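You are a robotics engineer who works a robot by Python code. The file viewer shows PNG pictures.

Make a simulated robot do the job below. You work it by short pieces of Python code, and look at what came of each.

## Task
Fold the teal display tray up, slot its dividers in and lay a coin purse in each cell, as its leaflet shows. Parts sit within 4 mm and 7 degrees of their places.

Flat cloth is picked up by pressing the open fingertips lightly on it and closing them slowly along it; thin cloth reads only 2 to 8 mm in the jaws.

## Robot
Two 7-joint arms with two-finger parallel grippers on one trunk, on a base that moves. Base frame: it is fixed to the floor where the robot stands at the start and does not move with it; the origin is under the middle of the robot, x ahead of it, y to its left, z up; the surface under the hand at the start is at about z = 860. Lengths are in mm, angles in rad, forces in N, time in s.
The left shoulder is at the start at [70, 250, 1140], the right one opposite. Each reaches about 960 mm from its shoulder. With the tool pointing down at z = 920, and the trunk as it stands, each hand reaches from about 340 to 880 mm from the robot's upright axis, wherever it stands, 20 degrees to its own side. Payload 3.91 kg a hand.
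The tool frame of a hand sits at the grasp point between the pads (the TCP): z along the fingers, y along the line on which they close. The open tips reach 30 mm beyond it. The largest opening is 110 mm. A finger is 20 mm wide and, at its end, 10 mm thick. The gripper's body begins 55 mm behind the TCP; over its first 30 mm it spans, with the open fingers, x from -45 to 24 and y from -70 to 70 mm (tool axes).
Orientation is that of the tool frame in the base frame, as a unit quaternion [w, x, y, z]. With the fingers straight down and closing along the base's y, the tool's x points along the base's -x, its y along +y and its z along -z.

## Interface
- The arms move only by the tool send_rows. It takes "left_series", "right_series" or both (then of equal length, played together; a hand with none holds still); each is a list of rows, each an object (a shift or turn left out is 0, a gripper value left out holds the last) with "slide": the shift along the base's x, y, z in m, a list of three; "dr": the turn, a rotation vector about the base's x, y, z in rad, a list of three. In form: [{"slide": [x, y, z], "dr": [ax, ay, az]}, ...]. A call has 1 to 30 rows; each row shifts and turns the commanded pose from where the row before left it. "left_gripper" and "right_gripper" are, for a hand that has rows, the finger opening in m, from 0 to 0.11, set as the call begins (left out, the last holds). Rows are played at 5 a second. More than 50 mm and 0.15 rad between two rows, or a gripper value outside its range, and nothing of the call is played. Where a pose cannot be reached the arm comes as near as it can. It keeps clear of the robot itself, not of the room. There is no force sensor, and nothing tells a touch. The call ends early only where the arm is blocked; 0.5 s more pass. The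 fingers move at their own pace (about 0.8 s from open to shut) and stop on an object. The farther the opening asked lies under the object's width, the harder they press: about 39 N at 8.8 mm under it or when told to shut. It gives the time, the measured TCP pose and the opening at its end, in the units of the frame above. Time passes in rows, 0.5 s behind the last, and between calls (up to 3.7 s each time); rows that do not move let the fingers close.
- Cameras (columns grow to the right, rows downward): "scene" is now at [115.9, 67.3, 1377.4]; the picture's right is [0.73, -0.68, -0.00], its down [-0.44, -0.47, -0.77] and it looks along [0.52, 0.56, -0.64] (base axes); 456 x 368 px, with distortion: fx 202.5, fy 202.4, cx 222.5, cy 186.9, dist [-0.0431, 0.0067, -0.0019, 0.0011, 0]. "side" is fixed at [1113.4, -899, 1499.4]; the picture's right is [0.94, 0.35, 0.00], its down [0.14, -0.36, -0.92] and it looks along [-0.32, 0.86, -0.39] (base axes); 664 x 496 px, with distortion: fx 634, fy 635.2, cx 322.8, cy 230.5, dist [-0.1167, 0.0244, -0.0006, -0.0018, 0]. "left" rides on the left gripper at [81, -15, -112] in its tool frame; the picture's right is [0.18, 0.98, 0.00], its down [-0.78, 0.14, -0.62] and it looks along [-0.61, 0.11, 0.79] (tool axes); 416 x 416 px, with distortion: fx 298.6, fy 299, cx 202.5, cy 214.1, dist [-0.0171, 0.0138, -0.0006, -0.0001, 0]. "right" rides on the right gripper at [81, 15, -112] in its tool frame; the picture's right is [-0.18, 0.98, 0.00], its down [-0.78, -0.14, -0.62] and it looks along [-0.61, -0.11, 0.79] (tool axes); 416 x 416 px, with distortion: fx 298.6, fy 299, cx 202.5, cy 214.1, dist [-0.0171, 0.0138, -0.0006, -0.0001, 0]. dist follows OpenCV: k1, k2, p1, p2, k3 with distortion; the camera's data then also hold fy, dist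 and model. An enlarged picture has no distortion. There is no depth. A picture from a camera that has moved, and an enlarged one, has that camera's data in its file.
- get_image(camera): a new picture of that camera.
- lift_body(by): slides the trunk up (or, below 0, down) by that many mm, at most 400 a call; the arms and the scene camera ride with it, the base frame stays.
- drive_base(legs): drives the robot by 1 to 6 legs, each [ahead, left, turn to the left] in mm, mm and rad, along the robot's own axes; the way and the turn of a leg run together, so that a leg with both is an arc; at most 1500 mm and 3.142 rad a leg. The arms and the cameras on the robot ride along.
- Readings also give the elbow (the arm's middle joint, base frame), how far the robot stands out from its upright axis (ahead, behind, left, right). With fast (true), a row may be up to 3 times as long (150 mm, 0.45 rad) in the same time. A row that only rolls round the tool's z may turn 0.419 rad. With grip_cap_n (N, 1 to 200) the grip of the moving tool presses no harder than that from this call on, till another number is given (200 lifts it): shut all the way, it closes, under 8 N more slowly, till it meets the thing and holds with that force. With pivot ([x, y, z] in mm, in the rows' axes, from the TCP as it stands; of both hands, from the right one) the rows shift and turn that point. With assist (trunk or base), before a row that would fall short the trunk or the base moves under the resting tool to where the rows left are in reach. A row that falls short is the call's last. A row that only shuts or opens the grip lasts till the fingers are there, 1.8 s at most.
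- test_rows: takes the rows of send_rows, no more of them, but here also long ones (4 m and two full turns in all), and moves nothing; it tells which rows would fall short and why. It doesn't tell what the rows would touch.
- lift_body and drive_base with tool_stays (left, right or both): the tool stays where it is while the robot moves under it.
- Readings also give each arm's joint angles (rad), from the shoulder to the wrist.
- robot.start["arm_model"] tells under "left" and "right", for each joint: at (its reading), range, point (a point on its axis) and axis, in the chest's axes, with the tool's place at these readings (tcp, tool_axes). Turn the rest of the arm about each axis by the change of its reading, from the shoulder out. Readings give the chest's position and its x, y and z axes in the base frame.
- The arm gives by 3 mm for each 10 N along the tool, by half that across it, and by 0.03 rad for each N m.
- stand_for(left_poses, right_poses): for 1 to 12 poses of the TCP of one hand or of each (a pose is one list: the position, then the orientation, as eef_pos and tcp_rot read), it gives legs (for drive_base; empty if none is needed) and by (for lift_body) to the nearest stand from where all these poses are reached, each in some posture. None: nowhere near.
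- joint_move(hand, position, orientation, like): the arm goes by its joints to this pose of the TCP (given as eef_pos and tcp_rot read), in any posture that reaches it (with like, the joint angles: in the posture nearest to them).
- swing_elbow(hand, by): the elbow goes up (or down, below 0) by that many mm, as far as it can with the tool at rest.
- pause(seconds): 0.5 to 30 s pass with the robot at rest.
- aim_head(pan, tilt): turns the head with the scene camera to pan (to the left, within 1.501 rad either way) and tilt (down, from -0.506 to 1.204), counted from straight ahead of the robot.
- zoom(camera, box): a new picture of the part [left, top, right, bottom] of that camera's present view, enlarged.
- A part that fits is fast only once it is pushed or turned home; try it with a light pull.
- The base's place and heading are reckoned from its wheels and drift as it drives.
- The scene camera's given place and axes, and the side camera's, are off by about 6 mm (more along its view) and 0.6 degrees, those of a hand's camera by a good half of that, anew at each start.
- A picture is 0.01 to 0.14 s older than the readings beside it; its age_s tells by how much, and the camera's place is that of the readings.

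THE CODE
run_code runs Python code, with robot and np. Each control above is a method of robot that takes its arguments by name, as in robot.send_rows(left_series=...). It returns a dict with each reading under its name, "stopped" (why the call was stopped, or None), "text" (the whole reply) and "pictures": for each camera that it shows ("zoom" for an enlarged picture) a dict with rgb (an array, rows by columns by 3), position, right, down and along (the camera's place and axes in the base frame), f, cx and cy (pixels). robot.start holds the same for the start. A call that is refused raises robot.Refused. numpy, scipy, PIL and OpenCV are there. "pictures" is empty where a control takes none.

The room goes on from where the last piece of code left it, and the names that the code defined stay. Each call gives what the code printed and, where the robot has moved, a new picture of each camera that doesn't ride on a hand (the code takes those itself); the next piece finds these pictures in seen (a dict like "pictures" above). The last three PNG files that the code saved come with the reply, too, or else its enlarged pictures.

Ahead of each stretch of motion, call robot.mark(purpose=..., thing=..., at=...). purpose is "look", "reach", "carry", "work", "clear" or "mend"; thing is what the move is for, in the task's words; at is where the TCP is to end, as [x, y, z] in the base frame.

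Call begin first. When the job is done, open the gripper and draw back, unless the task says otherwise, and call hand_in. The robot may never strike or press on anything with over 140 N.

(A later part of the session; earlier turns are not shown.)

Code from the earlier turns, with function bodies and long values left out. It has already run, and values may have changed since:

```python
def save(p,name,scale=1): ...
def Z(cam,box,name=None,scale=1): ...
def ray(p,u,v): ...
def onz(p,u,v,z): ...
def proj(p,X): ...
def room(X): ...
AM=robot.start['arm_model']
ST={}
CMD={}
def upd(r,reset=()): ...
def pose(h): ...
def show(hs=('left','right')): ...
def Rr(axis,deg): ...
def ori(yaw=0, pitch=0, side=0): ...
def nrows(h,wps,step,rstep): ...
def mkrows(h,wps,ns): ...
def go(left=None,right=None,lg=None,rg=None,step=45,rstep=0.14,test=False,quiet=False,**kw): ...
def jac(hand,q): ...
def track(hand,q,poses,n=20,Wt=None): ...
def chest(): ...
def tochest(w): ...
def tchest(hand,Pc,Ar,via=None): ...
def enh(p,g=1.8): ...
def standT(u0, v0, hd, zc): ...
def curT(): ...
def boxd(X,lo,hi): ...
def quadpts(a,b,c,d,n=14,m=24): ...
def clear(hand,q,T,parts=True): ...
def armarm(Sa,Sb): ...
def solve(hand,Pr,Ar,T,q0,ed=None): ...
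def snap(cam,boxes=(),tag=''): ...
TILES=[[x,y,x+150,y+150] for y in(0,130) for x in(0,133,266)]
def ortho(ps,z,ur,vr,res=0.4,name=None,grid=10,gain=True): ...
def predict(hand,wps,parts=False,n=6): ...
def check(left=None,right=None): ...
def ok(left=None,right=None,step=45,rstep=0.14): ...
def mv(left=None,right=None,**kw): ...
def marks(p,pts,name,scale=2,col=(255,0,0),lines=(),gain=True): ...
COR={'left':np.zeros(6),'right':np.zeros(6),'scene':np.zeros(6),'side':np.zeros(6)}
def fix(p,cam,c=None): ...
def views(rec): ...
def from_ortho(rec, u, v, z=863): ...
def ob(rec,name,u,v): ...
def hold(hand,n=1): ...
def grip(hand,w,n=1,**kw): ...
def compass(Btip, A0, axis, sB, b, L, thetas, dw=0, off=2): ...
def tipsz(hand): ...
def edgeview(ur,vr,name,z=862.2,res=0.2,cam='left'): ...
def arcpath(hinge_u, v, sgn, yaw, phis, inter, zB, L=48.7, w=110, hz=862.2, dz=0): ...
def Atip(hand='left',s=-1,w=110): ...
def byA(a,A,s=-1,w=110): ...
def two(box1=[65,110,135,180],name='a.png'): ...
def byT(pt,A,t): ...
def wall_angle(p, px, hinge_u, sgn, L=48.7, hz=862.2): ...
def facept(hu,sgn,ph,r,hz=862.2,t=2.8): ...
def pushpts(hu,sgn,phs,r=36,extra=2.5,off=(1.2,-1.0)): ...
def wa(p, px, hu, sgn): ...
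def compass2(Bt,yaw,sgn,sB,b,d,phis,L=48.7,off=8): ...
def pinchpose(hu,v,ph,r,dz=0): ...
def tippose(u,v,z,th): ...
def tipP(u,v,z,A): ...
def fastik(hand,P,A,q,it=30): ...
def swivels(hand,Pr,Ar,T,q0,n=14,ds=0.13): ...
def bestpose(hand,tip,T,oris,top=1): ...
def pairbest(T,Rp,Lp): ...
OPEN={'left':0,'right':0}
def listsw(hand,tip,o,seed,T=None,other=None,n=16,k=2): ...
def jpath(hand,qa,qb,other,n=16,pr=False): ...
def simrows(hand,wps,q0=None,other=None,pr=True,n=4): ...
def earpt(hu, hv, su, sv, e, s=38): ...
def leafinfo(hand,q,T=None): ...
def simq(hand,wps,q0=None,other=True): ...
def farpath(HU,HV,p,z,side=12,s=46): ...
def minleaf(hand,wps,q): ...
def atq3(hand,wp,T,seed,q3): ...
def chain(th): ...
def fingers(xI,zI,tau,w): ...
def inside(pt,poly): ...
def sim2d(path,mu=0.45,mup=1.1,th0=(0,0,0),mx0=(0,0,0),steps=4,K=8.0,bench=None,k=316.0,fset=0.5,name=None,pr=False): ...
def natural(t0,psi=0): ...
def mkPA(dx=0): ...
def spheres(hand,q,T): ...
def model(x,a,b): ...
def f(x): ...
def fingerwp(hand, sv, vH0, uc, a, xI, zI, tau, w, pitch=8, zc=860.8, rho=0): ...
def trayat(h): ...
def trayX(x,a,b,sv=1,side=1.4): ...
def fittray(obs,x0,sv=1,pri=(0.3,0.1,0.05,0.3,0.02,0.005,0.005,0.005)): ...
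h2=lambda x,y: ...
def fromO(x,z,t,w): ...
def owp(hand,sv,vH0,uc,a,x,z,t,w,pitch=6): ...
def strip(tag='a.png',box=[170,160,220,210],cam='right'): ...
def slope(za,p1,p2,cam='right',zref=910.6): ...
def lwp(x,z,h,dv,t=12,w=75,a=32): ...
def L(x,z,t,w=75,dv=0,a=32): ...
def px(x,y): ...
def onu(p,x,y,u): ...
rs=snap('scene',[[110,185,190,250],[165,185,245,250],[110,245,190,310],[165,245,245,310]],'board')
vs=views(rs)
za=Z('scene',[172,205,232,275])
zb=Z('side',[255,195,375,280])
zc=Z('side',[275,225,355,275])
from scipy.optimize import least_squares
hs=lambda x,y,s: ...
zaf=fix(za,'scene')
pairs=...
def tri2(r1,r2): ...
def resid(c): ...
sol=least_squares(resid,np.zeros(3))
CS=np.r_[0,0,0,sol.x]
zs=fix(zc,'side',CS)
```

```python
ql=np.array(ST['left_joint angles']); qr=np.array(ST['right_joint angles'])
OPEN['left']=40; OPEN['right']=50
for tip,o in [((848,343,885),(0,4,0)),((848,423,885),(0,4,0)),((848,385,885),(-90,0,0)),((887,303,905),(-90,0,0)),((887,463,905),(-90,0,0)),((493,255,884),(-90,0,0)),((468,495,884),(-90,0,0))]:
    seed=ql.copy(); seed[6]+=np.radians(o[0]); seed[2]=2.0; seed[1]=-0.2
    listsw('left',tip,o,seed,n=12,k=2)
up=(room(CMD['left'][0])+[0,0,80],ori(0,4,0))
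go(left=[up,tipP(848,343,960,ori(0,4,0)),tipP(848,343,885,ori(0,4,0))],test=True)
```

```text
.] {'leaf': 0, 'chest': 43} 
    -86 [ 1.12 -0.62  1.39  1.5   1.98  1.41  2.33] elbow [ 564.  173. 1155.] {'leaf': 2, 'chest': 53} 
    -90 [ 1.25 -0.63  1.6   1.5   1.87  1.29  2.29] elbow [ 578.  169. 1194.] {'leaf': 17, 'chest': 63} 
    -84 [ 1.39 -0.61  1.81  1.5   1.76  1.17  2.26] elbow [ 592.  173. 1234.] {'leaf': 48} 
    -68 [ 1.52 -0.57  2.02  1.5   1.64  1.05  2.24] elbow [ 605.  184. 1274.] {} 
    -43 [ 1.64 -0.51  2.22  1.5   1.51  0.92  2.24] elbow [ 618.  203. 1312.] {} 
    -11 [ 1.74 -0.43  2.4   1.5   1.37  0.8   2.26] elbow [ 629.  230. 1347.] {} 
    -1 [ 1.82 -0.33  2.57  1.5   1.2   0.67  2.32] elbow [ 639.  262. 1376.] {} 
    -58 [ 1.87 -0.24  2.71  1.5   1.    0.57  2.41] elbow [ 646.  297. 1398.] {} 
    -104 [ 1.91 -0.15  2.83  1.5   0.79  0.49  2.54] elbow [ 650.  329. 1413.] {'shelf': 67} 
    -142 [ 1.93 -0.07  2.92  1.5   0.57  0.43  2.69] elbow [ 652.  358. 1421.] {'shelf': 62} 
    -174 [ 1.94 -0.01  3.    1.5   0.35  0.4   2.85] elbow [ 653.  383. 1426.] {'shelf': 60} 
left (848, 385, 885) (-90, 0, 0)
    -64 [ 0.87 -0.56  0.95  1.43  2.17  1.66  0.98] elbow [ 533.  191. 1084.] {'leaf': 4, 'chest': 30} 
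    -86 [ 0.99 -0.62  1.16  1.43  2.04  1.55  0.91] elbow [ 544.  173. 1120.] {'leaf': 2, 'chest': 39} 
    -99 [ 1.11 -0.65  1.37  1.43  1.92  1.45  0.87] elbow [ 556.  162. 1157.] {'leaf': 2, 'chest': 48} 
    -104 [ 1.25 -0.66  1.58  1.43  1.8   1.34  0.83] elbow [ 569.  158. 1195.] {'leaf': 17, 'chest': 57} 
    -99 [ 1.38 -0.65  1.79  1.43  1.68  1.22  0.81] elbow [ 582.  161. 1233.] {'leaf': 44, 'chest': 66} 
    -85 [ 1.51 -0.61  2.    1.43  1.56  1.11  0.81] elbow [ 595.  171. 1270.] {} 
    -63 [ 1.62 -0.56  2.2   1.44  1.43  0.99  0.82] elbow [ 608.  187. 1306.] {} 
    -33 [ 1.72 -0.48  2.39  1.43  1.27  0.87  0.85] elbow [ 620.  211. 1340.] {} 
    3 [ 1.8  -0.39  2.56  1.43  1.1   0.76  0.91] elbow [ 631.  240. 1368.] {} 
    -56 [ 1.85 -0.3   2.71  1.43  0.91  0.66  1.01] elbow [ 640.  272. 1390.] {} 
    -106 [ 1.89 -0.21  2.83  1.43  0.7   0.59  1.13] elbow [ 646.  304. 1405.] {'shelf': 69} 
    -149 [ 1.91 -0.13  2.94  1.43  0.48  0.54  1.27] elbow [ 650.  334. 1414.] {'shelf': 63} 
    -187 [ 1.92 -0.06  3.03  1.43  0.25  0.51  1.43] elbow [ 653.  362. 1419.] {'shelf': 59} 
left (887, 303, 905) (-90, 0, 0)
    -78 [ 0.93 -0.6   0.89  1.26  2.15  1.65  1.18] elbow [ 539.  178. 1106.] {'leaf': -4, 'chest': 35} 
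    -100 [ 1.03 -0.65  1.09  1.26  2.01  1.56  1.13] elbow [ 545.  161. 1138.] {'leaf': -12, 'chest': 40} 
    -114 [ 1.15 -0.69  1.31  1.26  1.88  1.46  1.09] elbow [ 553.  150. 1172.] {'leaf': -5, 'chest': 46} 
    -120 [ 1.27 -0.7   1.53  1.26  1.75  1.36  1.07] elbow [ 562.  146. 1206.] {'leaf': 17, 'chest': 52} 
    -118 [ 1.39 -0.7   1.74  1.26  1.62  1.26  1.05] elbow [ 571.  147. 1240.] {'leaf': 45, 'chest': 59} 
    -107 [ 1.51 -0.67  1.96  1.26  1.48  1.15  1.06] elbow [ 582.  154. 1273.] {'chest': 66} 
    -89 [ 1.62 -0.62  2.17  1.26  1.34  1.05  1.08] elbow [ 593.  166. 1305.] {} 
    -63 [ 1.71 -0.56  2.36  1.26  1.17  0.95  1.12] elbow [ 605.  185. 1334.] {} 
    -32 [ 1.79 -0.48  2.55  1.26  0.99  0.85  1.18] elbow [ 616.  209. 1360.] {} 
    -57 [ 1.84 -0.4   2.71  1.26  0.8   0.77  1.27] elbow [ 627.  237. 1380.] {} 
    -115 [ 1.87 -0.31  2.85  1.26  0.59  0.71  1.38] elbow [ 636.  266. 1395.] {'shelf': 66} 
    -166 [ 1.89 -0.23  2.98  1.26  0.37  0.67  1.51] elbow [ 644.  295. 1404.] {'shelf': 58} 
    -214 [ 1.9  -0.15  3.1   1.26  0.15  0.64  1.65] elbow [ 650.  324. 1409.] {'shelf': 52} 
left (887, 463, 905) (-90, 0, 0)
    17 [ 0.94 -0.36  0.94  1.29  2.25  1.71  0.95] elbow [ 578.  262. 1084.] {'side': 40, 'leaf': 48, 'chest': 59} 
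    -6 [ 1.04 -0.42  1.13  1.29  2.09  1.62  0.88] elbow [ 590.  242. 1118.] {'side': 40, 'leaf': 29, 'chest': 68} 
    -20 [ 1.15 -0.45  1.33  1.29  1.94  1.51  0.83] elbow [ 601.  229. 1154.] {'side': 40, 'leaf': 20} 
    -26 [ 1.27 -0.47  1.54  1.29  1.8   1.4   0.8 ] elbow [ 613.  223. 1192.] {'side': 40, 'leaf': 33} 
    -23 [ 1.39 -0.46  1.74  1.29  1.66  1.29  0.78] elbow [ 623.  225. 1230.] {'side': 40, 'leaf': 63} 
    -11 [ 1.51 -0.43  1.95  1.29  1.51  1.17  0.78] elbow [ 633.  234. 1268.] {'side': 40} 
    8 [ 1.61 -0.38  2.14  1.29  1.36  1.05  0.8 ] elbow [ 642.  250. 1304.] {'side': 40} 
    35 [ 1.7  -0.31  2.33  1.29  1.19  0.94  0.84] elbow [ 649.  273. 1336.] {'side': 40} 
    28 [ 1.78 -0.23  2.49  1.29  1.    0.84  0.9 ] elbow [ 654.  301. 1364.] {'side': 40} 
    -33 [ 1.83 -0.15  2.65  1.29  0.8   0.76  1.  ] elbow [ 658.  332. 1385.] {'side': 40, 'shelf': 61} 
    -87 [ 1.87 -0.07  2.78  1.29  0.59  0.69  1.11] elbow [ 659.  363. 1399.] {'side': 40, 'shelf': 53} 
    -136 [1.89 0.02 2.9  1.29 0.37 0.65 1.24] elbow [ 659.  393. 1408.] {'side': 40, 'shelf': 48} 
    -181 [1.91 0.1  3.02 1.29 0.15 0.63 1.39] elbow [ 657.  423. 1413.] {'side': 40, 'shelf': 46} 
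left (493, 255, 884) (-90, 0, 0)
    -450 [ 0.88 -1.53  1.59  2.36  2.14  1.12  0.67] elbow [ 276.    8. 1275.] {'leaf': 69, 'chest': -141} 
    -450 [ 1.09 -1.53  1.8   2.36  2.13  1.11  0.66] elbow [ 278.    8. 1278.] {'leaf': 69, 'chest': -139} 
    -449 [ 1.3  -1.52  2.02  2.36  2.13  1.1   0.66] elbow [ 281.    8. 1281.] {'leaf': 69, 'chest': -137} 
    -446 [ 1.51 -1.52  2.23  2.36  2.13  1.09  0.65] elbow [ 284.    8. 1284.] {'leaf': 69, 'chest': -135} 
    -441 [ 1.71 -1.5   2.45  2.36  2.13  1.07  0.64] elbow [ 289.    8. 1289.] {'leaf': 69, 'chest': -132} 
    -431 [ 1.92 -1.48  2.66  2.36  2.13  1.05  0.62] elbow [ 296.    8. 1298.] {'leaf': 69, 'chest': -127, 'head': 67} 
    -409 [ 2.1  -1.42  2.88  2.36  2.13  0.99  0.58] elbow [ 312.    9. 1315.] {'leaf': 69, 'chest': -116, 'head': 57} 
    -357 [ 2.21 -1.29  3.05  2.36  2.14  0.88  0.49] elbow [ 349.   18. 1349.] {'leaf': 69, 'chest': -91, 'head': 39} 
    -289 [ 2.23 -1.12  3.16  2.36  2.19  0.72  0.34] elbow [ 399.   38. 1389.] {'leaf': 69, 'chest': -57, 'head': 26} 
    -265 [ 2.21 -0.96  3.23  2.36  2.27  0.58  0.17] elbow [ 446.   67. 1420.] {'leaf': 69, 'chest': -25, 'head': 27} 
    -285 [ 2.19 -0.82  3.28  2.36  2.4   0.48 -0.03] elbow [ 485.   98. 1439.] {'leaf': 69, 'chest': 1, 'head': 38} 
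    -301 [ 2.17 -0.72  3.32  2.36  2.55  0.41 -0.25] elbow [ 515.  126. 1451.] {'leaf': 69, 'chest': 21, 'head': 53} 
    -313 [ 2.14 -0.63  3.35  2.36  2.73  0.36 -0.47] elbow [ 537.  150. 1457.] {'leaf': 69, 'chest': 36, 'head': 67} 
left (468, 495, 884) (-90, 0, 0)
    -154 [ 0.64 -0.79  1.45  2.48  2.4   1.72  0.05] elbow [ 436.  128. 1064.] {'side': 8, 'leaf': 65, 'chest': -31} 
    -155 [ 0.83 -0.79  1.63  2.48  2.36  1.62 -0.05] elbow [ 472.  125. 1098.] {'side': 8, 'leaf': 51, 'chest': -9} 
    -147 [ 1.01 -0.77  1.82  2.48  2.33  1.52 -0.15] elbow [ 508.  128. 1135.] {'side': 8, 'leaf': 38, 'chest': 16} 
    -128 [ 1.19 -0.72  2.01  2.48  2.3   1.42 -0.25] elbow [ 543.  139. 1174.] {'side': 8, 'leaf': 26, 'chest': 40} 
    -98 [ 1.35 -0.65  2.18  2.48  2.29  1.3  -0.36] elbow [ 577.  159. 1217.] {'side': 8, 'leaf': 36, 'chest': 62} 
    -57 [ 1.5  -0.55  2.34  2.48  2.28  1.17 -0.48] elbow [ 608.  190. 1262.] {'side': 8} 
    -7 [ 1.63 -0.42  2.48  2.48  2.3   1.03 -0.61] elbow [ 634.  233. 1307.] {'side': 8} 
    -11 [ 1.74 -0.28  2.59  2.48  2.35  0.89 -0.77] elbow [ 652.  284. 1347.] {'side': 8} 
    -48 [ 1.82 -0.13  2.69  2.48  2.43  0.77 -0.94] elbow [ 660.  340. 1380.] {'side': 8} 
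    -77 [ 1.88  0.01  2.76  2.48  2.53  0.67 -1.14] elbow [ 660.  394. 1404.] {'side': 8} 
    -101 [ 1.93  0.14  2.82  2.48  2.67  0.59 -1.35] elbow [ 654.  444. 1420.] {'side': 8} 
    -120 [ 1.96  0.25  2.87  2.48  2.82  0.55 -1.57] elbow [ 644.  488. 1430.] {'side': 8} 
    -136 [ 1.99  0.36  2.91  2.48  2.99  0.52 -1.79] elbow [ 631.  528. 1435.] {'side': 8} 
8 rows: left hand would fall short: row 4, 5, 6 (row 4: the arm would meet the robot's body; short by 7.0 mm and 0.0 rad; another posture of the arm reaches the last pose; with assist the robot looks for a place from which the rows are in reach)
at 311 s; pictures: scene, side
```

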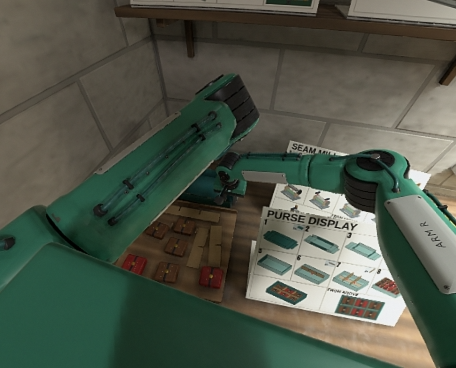

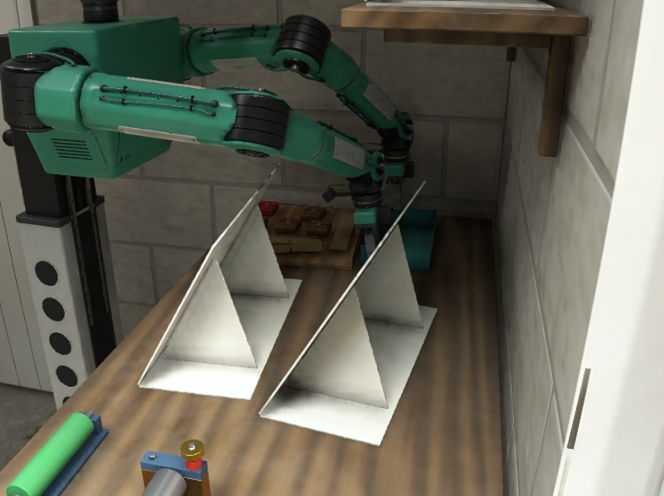

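```python
def ev(hand,wp,T,seed,q3):
    x=atq3(hand,wp,T,seed,q3)
    return x
def seedL(yaw): s=np.array([1.72,-0.3,2.35,1.6,1.5,0.9,2.0]); s[6]+=np.radians(yaw); return s
def seedR(yaw): s=np.array([1.47,-0.13,-2.02,1.2,1.5,-1.09,1.29]); s[6]-=np.radians(yaw); return s
print(np.array(AM['right']['range']).round(2).tolist())
def handover(C,kind,al,offp,offt,yawp=90):
    # C: divider centre; returns picker and taker TCP poses
    if kind=='long':
        Ap=ori(yawp,al,0); At=ori(-90,-(90-al),0); e=np.array([0,1.,0])
    else:
        Ap=ori(0,0,al); At=ori(0,0,-(90-al)); e=np.array([1.,0,0])
    Pp=np.array(C)+e*offp-Ap[:,2]*25; Pt=np.array(C)+e*offt-At[:,2]*30
    return (Pp,Ap),(Pt,At)
def report(T,Cl=(720,400,1000),Cs=(620,400,1020),al=55,als=55):
    pl_,tl_=handover(Cl,'long',al,-80,0); ps_,ts_=handover(Cs,'short',als,-45,20)
    Ls={'takeL':(tl_,-90),'insL':(tipP(848,385,882,ori(-90,0,0)),-90),'takeS':(ts_,0),'insS1':(tipP(868,343,885,ori(0,0,0)),0),'insS1hi':(tipP(868,343,945,ori(0,0,0)),0)}
    Rs={'pickL':(tipP(708,320,873,ori(93,0,0)),90),'giveL':(pl_,90),'pickS1':(tipP(540,323,871,ori(2,0,0)),0),'pickS2':(tipP(555,262,872,ori(12,0,0)),0),'giveS':(ps_,0)}
    o={}
    for k,(wp,y) in Ls.items():
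        x=ev('left',wp,T,seedL(y),2.38); o[k]=x
    for k,(wp,y) in Rs.items():
        x=ev('right',wp,T,seedR(y),-2.05); o[k]=x
    for k,x in o.items(): print('  ',k,None if x is None else (x[1].round(2).tolist(),x[2][3,:3].round().tolist(),{a:round(b) for a,b in x[3].items() if b<60}))
    for a,b in (('takeL','giveL'),('takeS','giveS'),('insL','pickS1'),('insS1','pickS2')):
        if o[a] is not None and o[b] is not None: print('   aa',a,b,round(armarm(o[a][2][:11],o[b][2])),round(armarm(o[a][2],o[b][2][:11])))
for v0,hd in ((50,-3.7),(90,-12),(164,-22)):
    print(v0,hd); report(standT(186,v0,np.radians(hd),1300))
```

```text
[[-1.15, 2.97], [-0.4, 2.57], [-2.57, 2.57], [0.03, 2.51], [-2.86, 2.86], [-2.01, 2.01], [-3.0, 3.0]]
50 -3.7
   takeL ([1.85, -0.27, 2.36, 1.48, 0.68, 1.36, 0.88], [644.0, 177.0, 1397.0], {})
   insL ([1.71, -0.26, 2.39, 1.4, 1.22, 0.85, 0.69], [655.0, 179.0, 1342.0], {})
   takeS ([2.07, 0.01, 2.36, 2.01, 1.28, 1.3, 1.55], [630.0, 286.0, 1482.0], {'side': 40})
   insS1 ([1.7, -0.31, 2.39, 1.34, 1.19, 0.87, 2.38], [648.0, 158.0, 1339.0], {})
   insS1hi ([1.81, -0.34, 2.38, 1.41, 1.15, 0.93, 2.38], [637.0, 148.0, 1380.0], {})
   pickL ([1.35, -0.55, -2.02, 0.73, 1.7, -1.21, -0.38], [576.0, -2.0, 1221.0], {'leaf': -14})
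   giveL ([1.56, -0.54, -2.06, 1.33, 0.75, -1.45, 0.5], [589.0, -8.0, 1290.0], {'leaf': 41})
   pickS1 ([1.42, -0.52, -2.05, 1.28, 1.57, -1.15, 1.73], [586.0, -11.0, 1244.0], {'leaf': 20})
   pickS2 ([1.48, -0.38, -2.07, 1.46, 1.54, -1.1, 1.6], [613.0, -63.0, 1259.0], {'leaf': 1})
   giveS ([1.61, -0.28, -2.02, 1.6, 0.75, -0.24, 2.54], [628.0, -104.0, 1308.0], {'leaf': 8})
   aa takeL giveL 57 57
   aa takeS giveS 87 87
   aa insL pickS1 57 57
   aa insS1 pickS2 63 63
90 -12
   takeL ([1.91, -0.18, 2.39, 1.63, 0.66, 1.28, 0.89], [665.0, 184.0, 1420.0], {'shelf': 39})
   insL ([1.74, -0.2, 2.39, 1.54, 1.31, 0.81, 0.61], [677.0, 173.0, 1353.0], {})
   takeS ([2.18, 0.17, 2.37, 2.14, 1.25, 1.16, 1.5], [646.0, 329.0, 1514.0], {'side': 40})
   insS1 ([1.73, -0.26, 2.39, 1.49, 1.27, 0.83, 2.31], [668.0, 151.0, 1351.0], {})
   insS1hi ([1.84, -0.29, 2.36, 1.55, 1.22, 0.89, 2.32], [655.0, 141.0, 1391.0], {'shelf': 54})
   pickL ([1.34, -0.62, -2.03, 0.73, 1.69, -1.22, -0.46], [552.0, 9.0, 1220.0], {'leaf': -17, 'chest': 52})
   giveL ([1.56, -0.58, -2.05, 1.37, 0.7, -1.41, 0.46], [570.0, -11.0, 1288.0], {'leaf': 45})
   pickS1 ([1.42, -0.57, -2.06, 1.32, 1.55, -1.14, 1.68], [567.0, -13.0, 1245.0], {'leaf': 29})
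   pickS2 ([1.43, -0.4, -2.03, 1.48, 1.47, -1.16, 1.52], [588.0, -75.0, 1242.0], {'leaf': 6})
   giveS ([1.62, -0.33, -2.03, 1.6, 0.95, -0.17, 2.3], [598.0, -105.0, 1312.0], {'leaf': 12})
   aa takeL giveL 75 75
   aa takeS giveS 87 87
   aa insL pickS1 65 65
   aa insS1 pickS2 82 82
164 -22
   takeL ([1.95, -0.13, 2.38, 1.78, 0.72, 1.22, 0.9], [678.0, 190.0, 1435.0], {'shelf': 26})
   insL ([1.77, -0.15, 2.4, 1.69, 1.41, 0.77, 0.57], [691.0, 177.0, 1365.0], {'shelf': 47})
   takeS ([2.35, 0.36, 2.38, 2.31, 1.27, 0.92, 1.46], [655.0, 407.0, 1551.0], {'side': 40})
   insS1 ([1.76, -0.22, 2.4, 1.62, 1.36, 0.79, 2.29], [679.0, 155.0, 1362.0], {'shelf': 60})
   insS1hi ([1.87, -0.25, 2.36, 1.69, 1.29, 0.86, 2.31], [663.0, 146.0, 1403.0], {'shelf': 45})
   pickL ([1.35, -0.63, -2.04, 0.84, 1.67, -1.2, -0.52], [533.0, 21.0, 1225.0], {'leaf': -13, 'chest': 52})
   giveL ([1.56, -0.55, -2.04, 1.49, 0.62, -1.37, 0.43], [549.0, -11.0, 1289.0], {'leaf': 51})
   pickS1 ([1.4, -0.53, -2.04, 1.45, 1.46, -1.18, 1.61], [545.0, -19.0, 1234.0], {'leaf': 34})
   pickS2 ([1.44, -0.39, -2.05, 1.57, 1.45, -1.15, 1.42], [554.0, -75.0, 1247.0], {'leaf': 18})
   giveS ([1.67, -0.34, -2.06, 1.66, 1.56, -0.09, 1.64], [557.0, -97.0, 1327.0], {'leaf': 20})
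   aa takeL giveL 93 92
   aa takeS giveS 87 87
   aa insL pickS1 91 91
   aa insS1 pickS2 96 96
at 311 s; pictures: none, as the robot has not moved
```

```python
def report(T,vc,Cl=(720,430,1000),Cs=(660,430,1020),al=55,als=55):
    pl_,tl_=handover(Cl,'long',al,-85,10); ps_,ts_=handover(Cs,'short',als,-45,20)
    Ls={'takeL':(tl_,-90),'insL':(tipP(848,vc+10,882,ori(-90,0,0)),-90),'takeS':(ts_,0),'insS1':(tipP(868,vc-40,885,ori(0,0,0)),0),'insS1hi':(tipP(868,vc-40,945,ori(0,0,0)),0),'insS2':(tipP(868,vc+40,885,ori(0,0,0)),0)}
    Rs={'slide':(tipP(801,vc-123,875,ori(0,8,0)),0),'pickL':(tipP(708,315,873,ori(93,0,0)),90),'giveL':(pl_,90),'pickS1':(tipP(540,323,871,ori(2,0,0)),0),'pickS2':(tipP(555,262,872,ori(12,0,0)),0),'giveS':(ps_,0)}
    o={}
    for k,(wp,y) in Ls.items(): o[k]=ev('left',wp,T,seedL(y),2.38)
    for k,(wp,y) in Rs.items(): o[k]=ev('right',wp,T,seedR(y),-2.05)
    for k,x in o.items(): print('  ',k,None if x is None else (x[1].round(2).tolist(),x[2][3,:3].round().tolist(),{a:round(b) for a,b in x[3].items() if b<60}))
    for a,b in (('takeL','giveL'),('takeS','giveS'),('insL','pickS1'),('insS1','pickS2'),('takeL','slide'),('takeL','pickL')):
        if o[a] is not None and o[b] is not None: print('   aa',a,b,round(armarm(o[a][2][:11],o[b][2])),round(armarm(o[a][2],o[b][2][:11])))
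T0=curT(); print(T0[0].round(1),np.degrees(np.arctan2(T0[1][1,0],T0[1][0,0])))
report(T0,468)
print('-8'); report(standT(186,164,np.radians(-8),1300),465)
```

```text
[ 191.5  164.  1298.9] -3.7655877167092653
   takeL ([1.86, -0.42, 2.37, 1.52, 0.77, 1.41, 0.94], [623.0, 234.0, 1392.0], {})
   insL ([1.72, -0.3, 2.4, 1.42, 1.23, 0.84, 0.71], [650.0, 278.0, 1343.0], {'side': 25})
   takeS ([2.04, -0.24, 2.4, 2.02, 1.45, 1.38, 1.67], [623.0, 301.0, 1463.0], {'side': 10})
   insS1 ([1.72, -0.36, 2.4, 1.35, 1.19, 0.86, 2.42], [641.0, 253.0, 1340.0], {})
   insS1hi ([1.83, -0.39, 2.39, 1.42, 1.15, 0.93, 2.42], [630.0, 243.0, 1380.0], {})
   insS2 ([1.7, -0.23, 2.37, 1.32, 1.18, 0.88, 2.31], [659.0, 306.0, 1335.0], {'side': 40})
   slide ([1.43, -0.36, -2.05, 0.86, 1.61, -1.11, 1.21], [614.0, 42.0, 1237.0], {'leaf': 24})
   pickL ([1.48, -0.23, -2.04, 1.23, 1.64, -1.12, -0.23], [630.0, -10.0, 1254.0], {'leaf': 17})
   giveL ([1.57, -0.31, -2.04, 1.62, 0.64, -1.54, 0.55], [625.0, 23.0, 1288.0], {'leaf': 42})
   pickS1 ([1.46, -0.25, -2.05, 1.65, 1.42, -1.14, 1.86], [628.0, -0.0, 1250.0], {'leaf': 8})
   pickS2 ([1.46, -0.08, -2.04, 1.78, 1.35, -1.16, 1.66], [637.0, -66.0, 1245.0], {'leaf': -11})
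   giveS ([1.62, -0.06, -2.04, 1.72, 0.89, -0.18, 2.31], [641.0, -75.0, 1311.0], {'leaf': 10})
   aa takeL giveL 73 73
   aa takeS giveS 87 87
   aa insL pickS1 100 100
   aa insS1 pickS2 110 110
   aa takeL slide 14 -6
   aa takeL pickL 70 49
-8
   takeL ([1.89, -0.33, 2.4, 1.58, 0.73, 1.34, 0.94], [639.0, 235.0, 1409.0], {'shelf': 58})
   insL ([1.73, -0.24, 2.39, 1.48, 1.27, 0.83, 0.65], [666.0, 267.0, 1348.0], {'side': 28})
   takeS ([2.03, -0.16, 2.36, 2.06, 1.45, 1.37, 1.62], [642.0, 300.0, 1465.0], {'side': 10})
   insS1 ([1.72, -0.31, 2.4, 1.42, 1.23, 0.84, 2.36], [655.0, 241.0, 1346.0], {})
   insS1hi ([1.83, -0.34, 2.38, 1.49, 1.19, 0.91, 2.37], [643.0, 230.0, 1386.0], {})
   insS2 ([1.7, -0.17, 2.36, 1.39, 1.23, 0.86, 2.25], [675.0, 294.0, 1340.0], {'side': 43})
   slide ([1.39, -0.46, -2.05, 0.75, 1.62, -1.12, 1.13], [588.0, 50.0, 1229.0], {'leaf': 12})
   pickL ([1.45, -0.32, -2.04, 1.14, 1.65, -1.14, -0.29], [608.0, -7.0, 1248.0], {'leaf': 7})
   giveL ([1.6, -0.4, -2.06, 1.57, 0.68, -1.47, 0.55], [603.0, 26.0, 1301.0], {'leaf': 53})
   pickS1 ([1.45, -0.32, -2.04, 1.6, 1.43, -1.14, 1.8], [608.0, -6.0, 1246.0], {'leaf': 13})
   pickS2 ([1.49, -0.18, -2.07, 1.73, 1.4, -1.11, 1.61], [618.0, -62.0, 1260.0], {'leaf': -1})
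   giveS ([1.64, -0.15, -2.06, 1.66, 1.08, -0.13, 2.13], [621.0, -72.0, 1320.0], {'leaf': 12})
   aa takeL giveL 81 81
   aa takeS giveS 87 87
   aa insL pickS1 99 99
   aa insS1 pickS2 109 109
   aa takeL slide 16 -3
   aa takeL pickL 71 49
at 311 s; pictures: none, as the robot has not moved
```

```python
print(ST['trunk travel left (down, up)'])
for zc_ in (1360,1410):
    print(zc_); report(standT(186,164,np.radians(-3.76),zc_),468,Cs=(640,410,1030),Cl=(710,440,990))
```

```text
[-734.0, 206.0]
1360
   takeL ([1.74, -0.38, 2.39, 1.48, 0.81, 1.31, 0.94], [638.0, 248.0, 1409.0], {'side': 53})
   insL ([1.57, -0.29, 2.35, 1.31, 1.32, 0.82, 0.71], [653.0, 283.0, 1350.0], {'side': 25})
   takeS ([1.88, -0.33, 2.38, 2.05, 1.63, 1.43, 1.59], [634.0, 267.0, 1464.0], {'side': 30})
   insS1 ([1.57, -0.35, 2.35, 1.25, 1.27, 0.84, 2.42], [645.0, 259.0, 1347.0], {})
   insS1hi ([1.71, -0.36, 2.4, 1.35, 1.19, 0.86, 2.42], [641.0, 254.0, 1400.0], {'shelf': 58})
   insS2 ([1.58, -0.19, 2.38, 1.21, 1.21, 0.83, 2.33], [664.0, 319.0, 1350.0], {'side': 40})
   slide ([1.27, -0.4, -2.04, 0.7, 1.52, -1.08, 1.14], [594.0, 57.0, 1246.0], {'leaf': 24})
   pickL ([1.33, -0.24, -2.05, 1.12, 1.54, -1.1, -0.27], [618.0, -3.0, 1261.0], {'leaf': 16})
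   giveL ([1.32, -0.31, -2.04, 1.51, 0.44, -1.56, 0.49], [611.0, 24.0, 1261.0], {'leaf': 31})
   pickS1 ([1.26, -0.22, -2.04, 1.55, 1.26, -1.18, 1.81], [612.0, -10.0, 1237.0], {'leaf': 7})
   pickS2 ([1.31, -0.08, -2.07, 1.68, 1.23, -1.15, 1.63], [624.0, -66.0, 1249.0], {'leaf': -5})
   giveS ([1.48, -0.01, -2.05, 1.75, 0.64, -0.23, 2.41], [639.0, -96.0, 1317.0], {'leaf': 11})
   aa takeL giveL 100 99
   aa takeS giveS 87 87
   aa insL pickS1 116 116
   aa insS1 pickS2 119 119
   aa takeL slide 16 5
   aa takeL pickL 70 53
1410
   takeL ([1.64, -0.35, 2.4, 1.41, 0.84, 1.27, 0.97], [645.0, 260.0, 1424.0], {'side': 53, 'shelf': 54})
   insL ([1.47, -0.25, 2.36, 1.21, 1.33, 0.79, 0.74], [654.0, 296.0, 1360.0], {'side': 25})
   takeS ([1.74, -0.33, 2.37, 1.99, 1.73, 1.44, 1.56], [644.0, 265.0, 1462.0], {'side': 30})
   insS1 ([1.47, -0.31, 2.35, 1.14, 1.27, 0.8, 2.46], [647.0, 273.0, 1358.0], {})
   insS1hi ([1.59, -0.36, 2.35, 1.27, 1.27, 0.85, 2.42], [644.0, 256.0, 1405.0], {'shelf': 54})
   insS2 ([1.47, -0.16, 2.39, 1.11, 1.22, 0.8, 2.36], [663.0, 332.0, 1359.0], {'side': 40})
   slide ([1.14, -0.47, -2.07, 0.49, 1.51, -1.03, 1.04], [567.0, 83.0, 1258.0], {'leaf': 30, 'chest': 59})
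   pickL ([1.2, -0.26, -2.03, 0.99, 1.45, -1.09, -0.32], [601.0, 5.0, 1266.0], {'leaf': 14})
   giveL ([1.18, -0.3, -2.05, 1.42, 0.31, -1.53, 0.45], [594.0, 20.0, 1259.0], {'leaf': 35})
   pickS1 ([1.14, -0.21, -2.05, 1.45, 1.16, -1.18, 1.75], [594.0, -12.0, 1240.0], {'leaf': 16})
   pickS2 ([1.18, -0.07, -2.07, 1.58, 1.14, -1.15, 1.57], [608.0, -68.0, 1252.0], {'leaf': 1})
   giveS ([1.35, -0.0, -2.05, 1.67, 0.64, -0.22, 2.3], [630.0, -97.0, 1316.0], {'leaf': 11})
   aa takeL giveL 100 99
   aa takeS giveS 87 87
   aa insL pickS1 133 133
   aa insS1 pickS2 137 137
   aa takeL slide 16 5
   aa takeL pickL 70 52
at 311 s; pictures: none, as the robot has not moved
```

```python
for nm,tip,yw in (('S1',(535,322,871),2),('S1',(560,323,871),2),('S2',(548,260,872),12),('S2',(570,264,872),12)):
    for pt in (0,8,15,22):
        A=Rr([0,0,1],yw)@ori(0,pt,0)
        for q3 in (-2.03,):
            x=ev('right',tipP(*tip,A),T0,seedR(0),q3); print(nm,tip,pt,x[1].round(2),x[2][3,:3].round(),leafinfo('right',x[1]),{a:round(b) for a,b in x[3].items() if b<60})
def hoS(C,al,psi,pt,offp=-45,offt=20):
    Rd=Rr([0,0,1],psi)@Rr([1,0,0],al)       # divider frame: x length, y toward top edge, z normal
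    e,w_,n=Rd.T
    Ap=Rd@ori(0,pt,0); At=Rd@ori(0,0,-90)
    return (np.array(C)+e*offp-n*1.4-Ap[:,2]*28,Ap),(np.array(C)+e*offt-At[:,2]*30,At)
res=[]
for u in (560,600,640,680):
  for v in (400,430):
    for z in (1000,1060):
      for al in (50,62):
        for psi in (0,20):
            p_,t_=hoS((u,v,z),al,psi,12)
            a=ev('right',p_,T0,seedR(0),-2.03); b=ev('left',t_,T0,seedL(0),2.38)
            if a is None or b is None: continue
            aa=min(armarm(a[2][:11],b[2]),armarm(a[2],b[2][:11]))
            res.append((round(min(a[0],b[0],aa)),u,v,z,al,psi,a[1].round(2).tolist(),b[1].round(2).tolist(),{k:round(x) for k,x in a[3].items() if x<60},{k:round(x) for k,x in b[3].items() if x<60}))
for r_ in sorted(res,key=lambda x:-x[0])[:12]: print(r_)
```

```text
S1 (535, 322, 871) 0 [ 1.47 -0.25 -2.05  1.67  1.41 -1.14  1.88] [ 628.    0. 1250.] L1 9(6) L2 231(3) {'leaf': 9}
S1 (535, 322, 871) 8 [ 1.4  -0.25 -2.02  1.72  1.2  -1.26  1.99] [ 624.   -1. 1227.] L1 9(6) L2 222(3) {'leaf': 10}
S1 (535, 322, 871) 15 [ 1.37 -0.26 -2.02  1.76  1.04 -1.35  2.08] [ 620.    3. 1213.] L1 12(5) L2 220(3) {'leaf': 12}
S1 (535, 322, 871) 22 [ 1.32 -0.27 -2.03  1.79  0.9  -1.46  2.14] [ 615.    8. 1195.] L1 4(3) L2 217(3) {'leaf': 4}
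S1 (560, 323, 871) 0 [ 1.47 -0.24 -2.04  1.61  1.44 -1.13  1.8 ] [ 629.   -5. 1250.] L1 3(6) L2 229(3) {'leaf': 3}
S1 (560, 323, 871) 8 [ 1.46 -0.25 -2.05  1.67  1.26 -1.19  1.95] [ 627.    1. 1246.] L1 8(6) L2 230(3) {'leaf': 8}
S1 (560, 323, 871) 15 [ 1.38 -0.24 -2.02  1.72  1.06 -1.32  2.02] [ 623.   -3. 1217.] L1 6(6) L2 219(3) {'leaf': 7}
S1 (560, 323, 871) 22 [ 1.33 -0.25 -2.02  1.75  0.91 -1.42  2.09] [ 618.    1. 1200.] L1 5(5) L2 215(3) {'leaf': 6}
S2 (548, 260, 872) 0 [ 1.46 -0.08 -2.04  1.8   1.34 -1.16  1.69] [ 637.  -66. 1245.] L1 -7(7) L2 211(3) {'leaf': -7}
S2 (548, 260, 872) 8 [ 1.39 -0.06 -2.01  1.87  1.11 -1.26  1.8 ] [ 633.  -73. 1220.] L1 1(6) L2 201(3) {'leaf': 2}
S2 (548, 260, 872) 15 [ 1.36 -0.06 -2.02  1.92  0.95 -1.33  1.89] [ 630.  -73. 1207.] L1 4(5) L2 198(3) {'leaf': 4}
S2 (548, 260, 872) 22 [ 1.3  -0.06 -2.02  1.97  0.77 -1.42  1.95] [ 625.  -74. 1186.] L1 -5(3) L2 192(3) {'leaf': -6}
S2 (570, 264, 872) 0 [ 1.45 -0.08 -2.03  1.74  1.37 -1.16  1.62] [ 637.  -67. 1244.] L1 -17(7) L2 209(11) {'leaf': -17}
S2 (570, 264, 872) 8 [ 1.44 -0.08 -2.04  1.82  1.17 -1.19  1.76] [ 636.  -67. 1240.] L1 -4(7) L2 209(3) {'leaf': -4}
S2 (570, 264, 872) 15 [ 1.37 -0.06 -2.01  1.88  0.97 -1.3   1.84] [ 631.  -75. 1212.] L1 0(6) L2 199(3) {'leaf': 0}
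S2 (570, 264, 872) 22 [ 1.32 -0.05 -2.01  1.92  0.79 -1.39  1.9 ] [ 626.  -78. 1191.] L1 -2(5) L2 192(3) {'leaf': -3}
(30, 640, 430, 1060, 62, 0, [1.56, -0.02, -1.95, 1.92, 0.22, -0.53, 2.9], [2.18, -0.32, 2.4, 2.13, 1.38, 1.29, 1.72], {'leaf': 30}, {'side': 33})
(27, 560, 430, 1060, 62, 20, [1.54, 0.04, -1.93, 1.98, 0.5, -0.27, 2.44], [2.25, -0.28, 2.39, 2.45, 1.57, 1.2, 1.66], {'leaf': 30, 'chest': 54}, {'side': 32})
(26, 560, 400, 1000, 50, 20, [1.57, 0.01, -2.03, 1.99, 0.65, -0.37, 2.28], [1.91, -0.28, 2.39, 2.4, 1.82, 1.55, 1.48], {'leaf': 26}, {'side': 26})
(26, 600, 400, 1060, 50, 20, [1.79, 0.0, -2.04, 1.96, 0.94, -0.22, 2.17], [2.15, -0.28, 2.39, 2.36, 1.66, 1.44, 1.68], {'leaf': 57}, {'side': 26})
(26, 640, 400, 1060, 50, 20, [1.77, 0.03, -2.04, 1.86, 1.42, -0.19, 1.66], [2.1, -0.33, 2.36, 2.25, 1.68, 1.5, 1.79], {'leaf': 45}, {'side': 26})
(26, 680, 400, 1060, 50, 20, [1.74, 0.04, -2.02, 1.76, 1.88, -0.23, 1.15], [2.08, -0.34, 2.36, 2.14, 1.69, 1.49, 1.89], {'leaf': 49}, {'side': 26})
(25, 560, 400, 1000, 50, 0, [1.54, -0.1, -2.02, 2.06, 0.34, -0.78, 2.82], [1.93, -0.31, 2.38, 2.28, 1.59, 1.51, 1.38], {'leaf': 53, 'chest': 35}, {'side': 25})
(25, 600, 400, 1000, 50, 0, [1.59, -0.07, -2.04, 1.99, 0.37, -0.66, 2.81], [1.94, -0.31, 2.38, 2.18, 1.58, 1.51, 1.49], {'leaf': 42}, {'side': 25})
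(25, 640, 400, 1060, 50, 0, [1.78, -0.06, -2.02, 1.96, 0.54, -0.52, 2.8], [2.09, -0.32, 2.38, 2.11, 1.46, 1.51, 1.66], {}, {'side': 25})
(25, 680, 400, 1060, 50, 0, [1.78, -0.03, -2.03, 1.87, 0.64, -0.43, 2.68], [2.07, -0.31, 2.37, 1.99, 1.46, 1.52, 1.76], {'leaf': 56}, {'side': 25})
(22, 560, 400, 1060, 50, 20, [1.77, -0.01, -2.02, 2.05, 0.71, -0.32, 2.41], [2.15, -0.25, 2.38, 2.46, 1.65, 1.45, 1.56], {'chest': 47}, {'side': 26})
(18, 640, 400, 1000, 50, 0, [1.59, -0.04, -2.04, 1.9, 0.44, -0.56, 2.72], [1.94, -0.31, 2.38, 2.07, 1.58, 1.51, 1.6], {'leaf': 18}, {'side': 25})
at 311 s; pictures: none, as the robot has not moved
```

```python
def rep2(T,vc=468,pt=15,ipt=12,pr=True):
    pl_,tl_=handover((690,440,1010),'long',55,-85,10); ps_,ts_=hoS((600,400,1040),52,10,pt)
    Ls={'takeL':(tl_,-90),'insL':(tipP(848,vc+10,882,ori(-90,0,0)),-90),'takeS':(ts_,0),'insS1':(tipP(868,vc-40,885,ori(0,ipt,0)),0),'insS1hi':(tipP(868,vc-40,945,ori(0,ipt,0)),0),'insS2':(tipP(868,vc+40,885,ori(0,ipt,0)),0)}
    Rs={'pickL':(tipP(708,315,873,ori(93,0,0)),90),'giveL':(pl_,90),'pickS1':(tipP(540,322,871,Rr([0,0,1],2)@ori(0,pt,0)),0),'pickS2':(tipP(555,261,872,Rr([0,0,1],12)@ori(0,pt,0)),0),'giveS':(ps_,0)}
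    o={}
    for k,(wp,y) in Ls.items(): o[k]=ev('left',wp,T,seedL(y),2.36)
    for k,(wp,y) in Rs.items(): o[k]=ev('right',wp,T,seedR(y),-2.02)
    for k,x in o.items(): print('  ',k,None if x is None else (x[1].round(2).tolist(),x[2][3,:3].round().tolist(),{a:round(b) for a,b in x[3].items() if b<60}))
    print('   aa',[(a,b,round(min(armarm(o[a][2][:11],o[b][2]),armarm(o[a][2],o[b][2][:11])))) for a,b in (('takeL','giveL'),('takeS','giveS'),('insL','pickS1'),('insS1','pickS2'),('takeL','pickL')) if o[a] is not None and o[b] is not None])
for u0,v0,hd in ((106,164,-3.76),(106,185,-6),(80,185,-6)):
    print(u0,v0,hd); rep2(standT(u0,v0,np.radians(hd),1300))
```

```text
106 164 -3.76
   takeL ([1.82, -0.34, 2.34, 1.31, 0.73, 1.51, 1.01], [559.0, 265.0, 1382.0], {'side': 53})
   insL ([1.61, -0.2, 2.33, 1.04, 1.09, 0.97, 0.97], [583.0, 316.0, 1305.0], {'side': 25})
   takeS ([2.02, -0.35, 2.35, 2.06, 1.62, 1.49, 1.82], [533.0, 262.0, 1454.0], {'side': 29})
   insS1 ([1.66, -0.31, 2.39, 1.19, 1.29, 0.74, 2.41], [570.0, 273.0, 1323.0], {})
   insS1hi ([1.77, -0.34, 2.38, 1.26, 1.26, 0.8, 2.41], [561.0, 262.0, 1364.0], {})
   insS2 ([1.65, -0.18, 2.37, 1.15, 1.3, 0.77, 2.29], [585.0, 325.0, 1318.0], {'side': 40})
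   pickL ([1.42, -0.29, -2.02, 0.89, 1.72, -1.17, -0.51], [540.0, 17.0, 1236.0], {'leaf': -8})
   giveL ([1.57, -0.31, -2.02, 1.49, 0.65, -1.43, 0.45], [544.0, 22.0, 1292.0], {})
   pickS1 ([1.43, -0.22, -2.04, 1.6, 1.14, -1.22, 1.89], [548.0, -10.0, 1239.0], {'leaf': 57})
   pickS2 ([1.42, -0.03, -2.01, 1.74, 1.05, -1.19, 1.69], [555.0, -86.0, 1232.0], {'leaf': 34})
   giveS ([1.66, 0.03, -2.02, 1.84, 0.68, -0.32, 2.4], [559.0, -112.0, 1330.0], {})
   aa [('takeL', 'giveL', 68), ('takeS', 'giveS', 92), ('insL', 'pickS1', 95), ('insS1', 'pickS2', 115), ('takeL', 'pickL', 42)]
106 185 -6
   takeL ([1.83, -0.34, 2.35, 1.36, 0.75, 1.49, 1.02], [561.0, 267.0, 1386.0], {'side': 53})
   insL ([1.63, -0.21, 2.34, 1.1, 1.11, 0.95, 0.96], [588.0, 316.0, 1311.0], {'side': 25})
   takeS ([2.03, -0.35, 2.36, 2.1, 1.64, 1.48, 1.81], [535.0, 265.0, 1458.0], {'side': 29})
   insS1 ([1.65, -0.34, 2.33, 1.23, 1.37, 0.76, 2.39], [570.0, 266.0, 1318.0], {})
   insS1hi ([1.78, -0.35, 2.38, 1.31, 1.28, 0.79, 2.41], [563.0, 264.0, 1368.0], {})
   insS2 ([1.66, -0.18, 2.37, 1.21, 1.33, 0.75, 2.28], [590.0, 326.0, 1324.0], {'side': 40})
   pickL ([1.42, -0.29, -2.02, 0.91, 1.72, -1.16, -0.53], [535.0, 21.0, 1237.0], {'leaf': -7})
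   giveL ([1.57, -0.3, -2.02, 1.52, 0.63, -1.42, 0.44], [540.0, 22.0, 1293.0], {})
   pickS1 ([1.43, -0.21, -2.04, 1.63, 1.13, -1.21, 1.88], [541.0, -11.0, 1240.0], {})
   pickS2 ([1.42, -0.02, -2.02, 1.76, 1.04, -1.18, 1.66], [545.0, -87.0, 1233.0], {'leaf': 34})
   giveS ([1.66, 0.04, -2.02, 1.85, 0.72, -0.3, 2.33], [548.0, -113.0, 1330.0], {})
   aa [('takeL', 'giveL', 74), ('takeS', 'giveS', 92), ('insL', 'pickS1', 100), ('insS1', 'pickS2', 109), ('takeL', 'pickL', 42)]
80 185 -6
   takeL ([1.8, -0.3, 2.34, 1.24, 0.74, 1.54, 1.06], [543.0, 282.0, 1376.0], {'side': 53})
   insL ([1.61, -0.14, 2.38, 0.96, 1.0, 0.97, 1.06], [568.0, 340.0, 1302.0], {'side': 25})
   takeS ([2.01, -0.34, 2.35, 2.02, 1.64, 1.48, 1.88], [512.0, 267.0, 1453.0], {'side': 29})
   insS1 ([1.63, -0.28, 2.36, 1.11, 1.25, 0.76, 2.5], [553.0, 288.0, 1312.0], {})
   insS1hi ([1.74, -0.31, 2.35, 1.19, 1.23, 0.82, 2.49], [545.0, 277.0, 1354.0], {})
   insS2 ([1.62, -0.15, 2.34, 1.08, 1.27, 0.79, 2.38], [567.0, 338.0, 1309.0], {'side': 40})
   pickL ([1.39, -0.34, -2.02, 0.76, 1.75, -1.19, -0.63], [503.0, 38.0, 1228.0], {'leaf': -4})
   giveL ([1.56, -0.29, -2.02, 1.46, 0.64, -1.37, 0.4], [514.0, 20.0, 1291.0], {})
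   pickS1 ([1.43, -0.2, -2.03, 1.57, 1.15, -1.19, 1.8], [516.0, -14.0, 1240.0], {})
   pickS2 ([1.42, -0.01, -2.0, 1.7, 1.07, -1.16, 1.59], [519.0, -90.0, 1232.0], {'leaf': 34})
   giveS ([1.68, 0.04, -2.03, 1.78, 0.87, -0.24, 2.19], [521.0, -111.0, 1335.0], {})
   aa [('takeL', 'giveL', 72), ('takeS', 'giveS', 92), ('insL', 'pickS1', 100), ('insS1', 'pickS2', 111), ('takeL', 'pickL', 42)]
at 311 s; pictures: none, as the robot has not moved
```

```python
rl=snap('left',[[200,10,280,90]],'trayL'); rr=snap('right',[[150,90,250,190]],'trayR')
save(enh(rl['zooms'][0]),'a.png',2); save(enh(rr['zooms'][0]),'b.png',2); save(enh(rr['full']),'c.png',2)
```

```text
at 311 s; pictures: a.png, b.png, c.png
```

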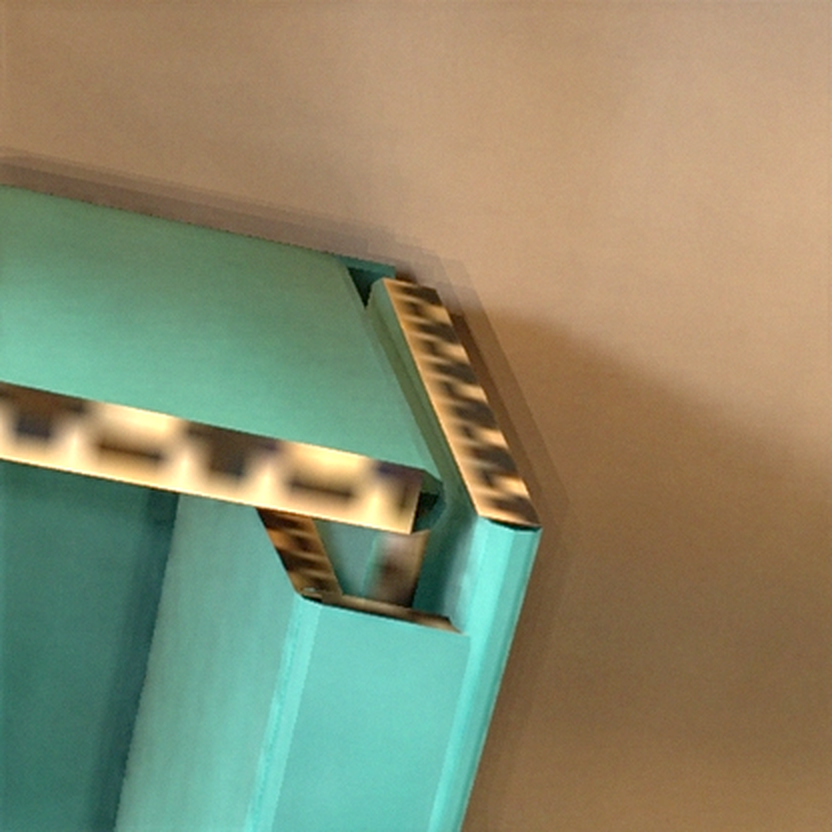

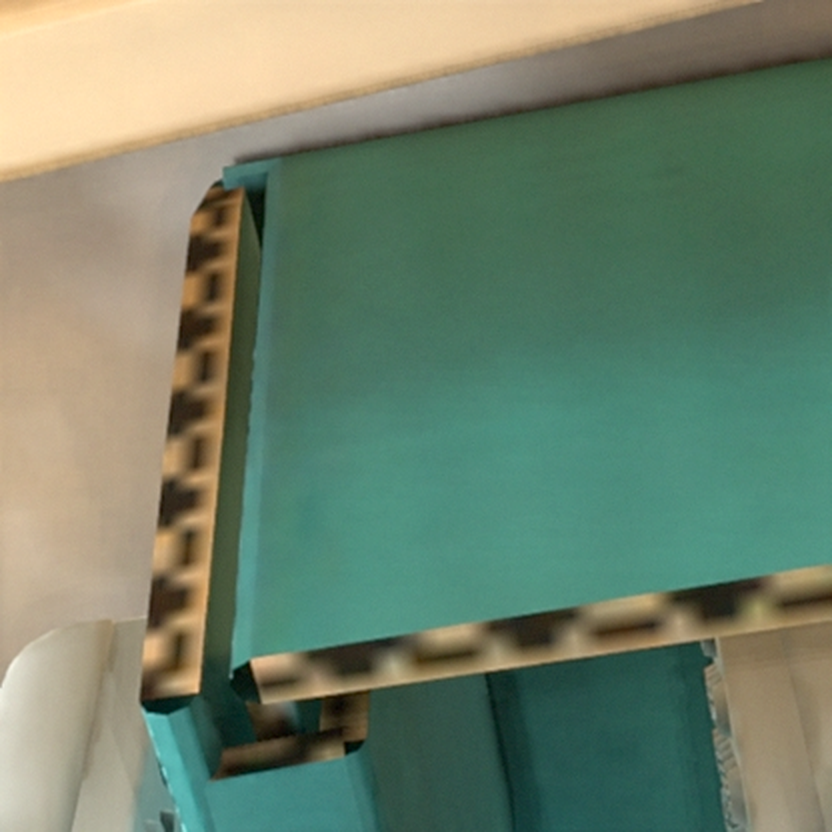

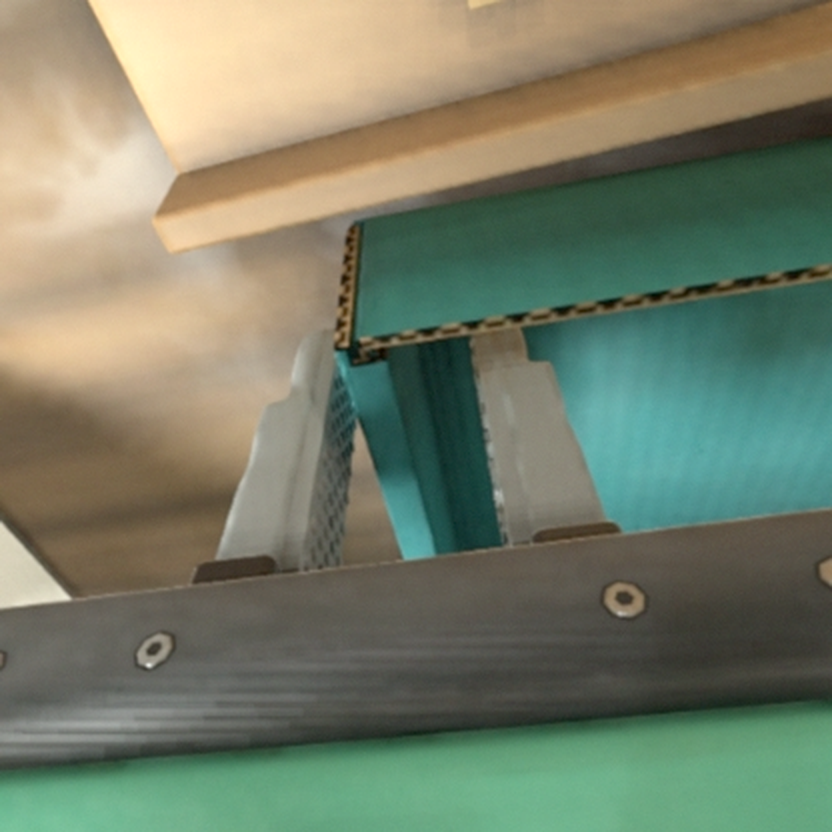

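```python
zl=fix(rl['zooms'][0],'left'); zr=fix(rr['zooms'][0],'right')
for nm,p,(x,y),zs_ in (('L top outer',zl,(540,527),(906,908)),('L wall top in',zl,(412,532),(905,907)),('L bottom',zl,(396,268),(859.4,862)),('L strip inner',zl,(300,597),(906,908)),('L wall top in2',zl,(0,458),(905,907)),
   ('R top outer',zr,(143,700),(906,908)),('R wall top in',zr,(262,703),(905,907)),('R wall top in2',zr,(832,618),(905,907)),('R bottom',zr,(224,168),(859.4,862)),('R strip inner',zr,(366,742),(906,908))):
    print(nm,[room(onz(p,*h2(x,y),z)).round(1).tolist() for z in zs_])
show()
```

```text
L top outer [[772.7, 511.8, 906.0], [772.3, 511.5, 908.0]]
L wall top in [[774.1, 506.9, 905.0], [773.6, 506.6, 907.0]]
L bottom [[773.1, 509.7, 859.4], [772.6, 509.4, 862.0]]
L strip inner [[777.1, 502.7, 906.0], [776.5, 502.5, 908.0]]
L wall top in2 [[774.3, 489.6, 905.0], [773.8, 489.5, 907.0]]
R top outer [[773.8, 251.4, 906.0], [772.3, 251.9, 908.0]]
R wall top in [[775.8, 256.4, 905.0], [774.3, 256.9, 907.0]]
R wall top in2 [[776.1, 282.6, 905.0], [774.6, 282.4, 907.0]]
R bottom [[772.3, 253.9, 859.4], [771.1, 254.3, 862.0]]
R strip inner [[778.2, 260.8, 906.0], [776.6, 261.2, 908.0]]
left tcp [823.4 501.  940. ] err [-2.8  0.1 10.1] rot [-0.2 -0.1 -0.3] open 0.2 elbow [ 638.  255. 1347.] q [ 1.74 -0.37  2.27  1.59  1.48  0.9   2.05]
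right tcp [797.8 261.9 905.3] err [0.9 2.  0.6] rot [-0.1 -0.  -0. ] open 29.7 elbow [ 636.  -46. 1252.] q [ 1.47 -0.13 -2.02  1.16  1.51 -1.09  1.29]
t 310.7 chest [ 192.  164. 1299.] stopped None
at 311 s; pictures: none, as the robot has not moved
```

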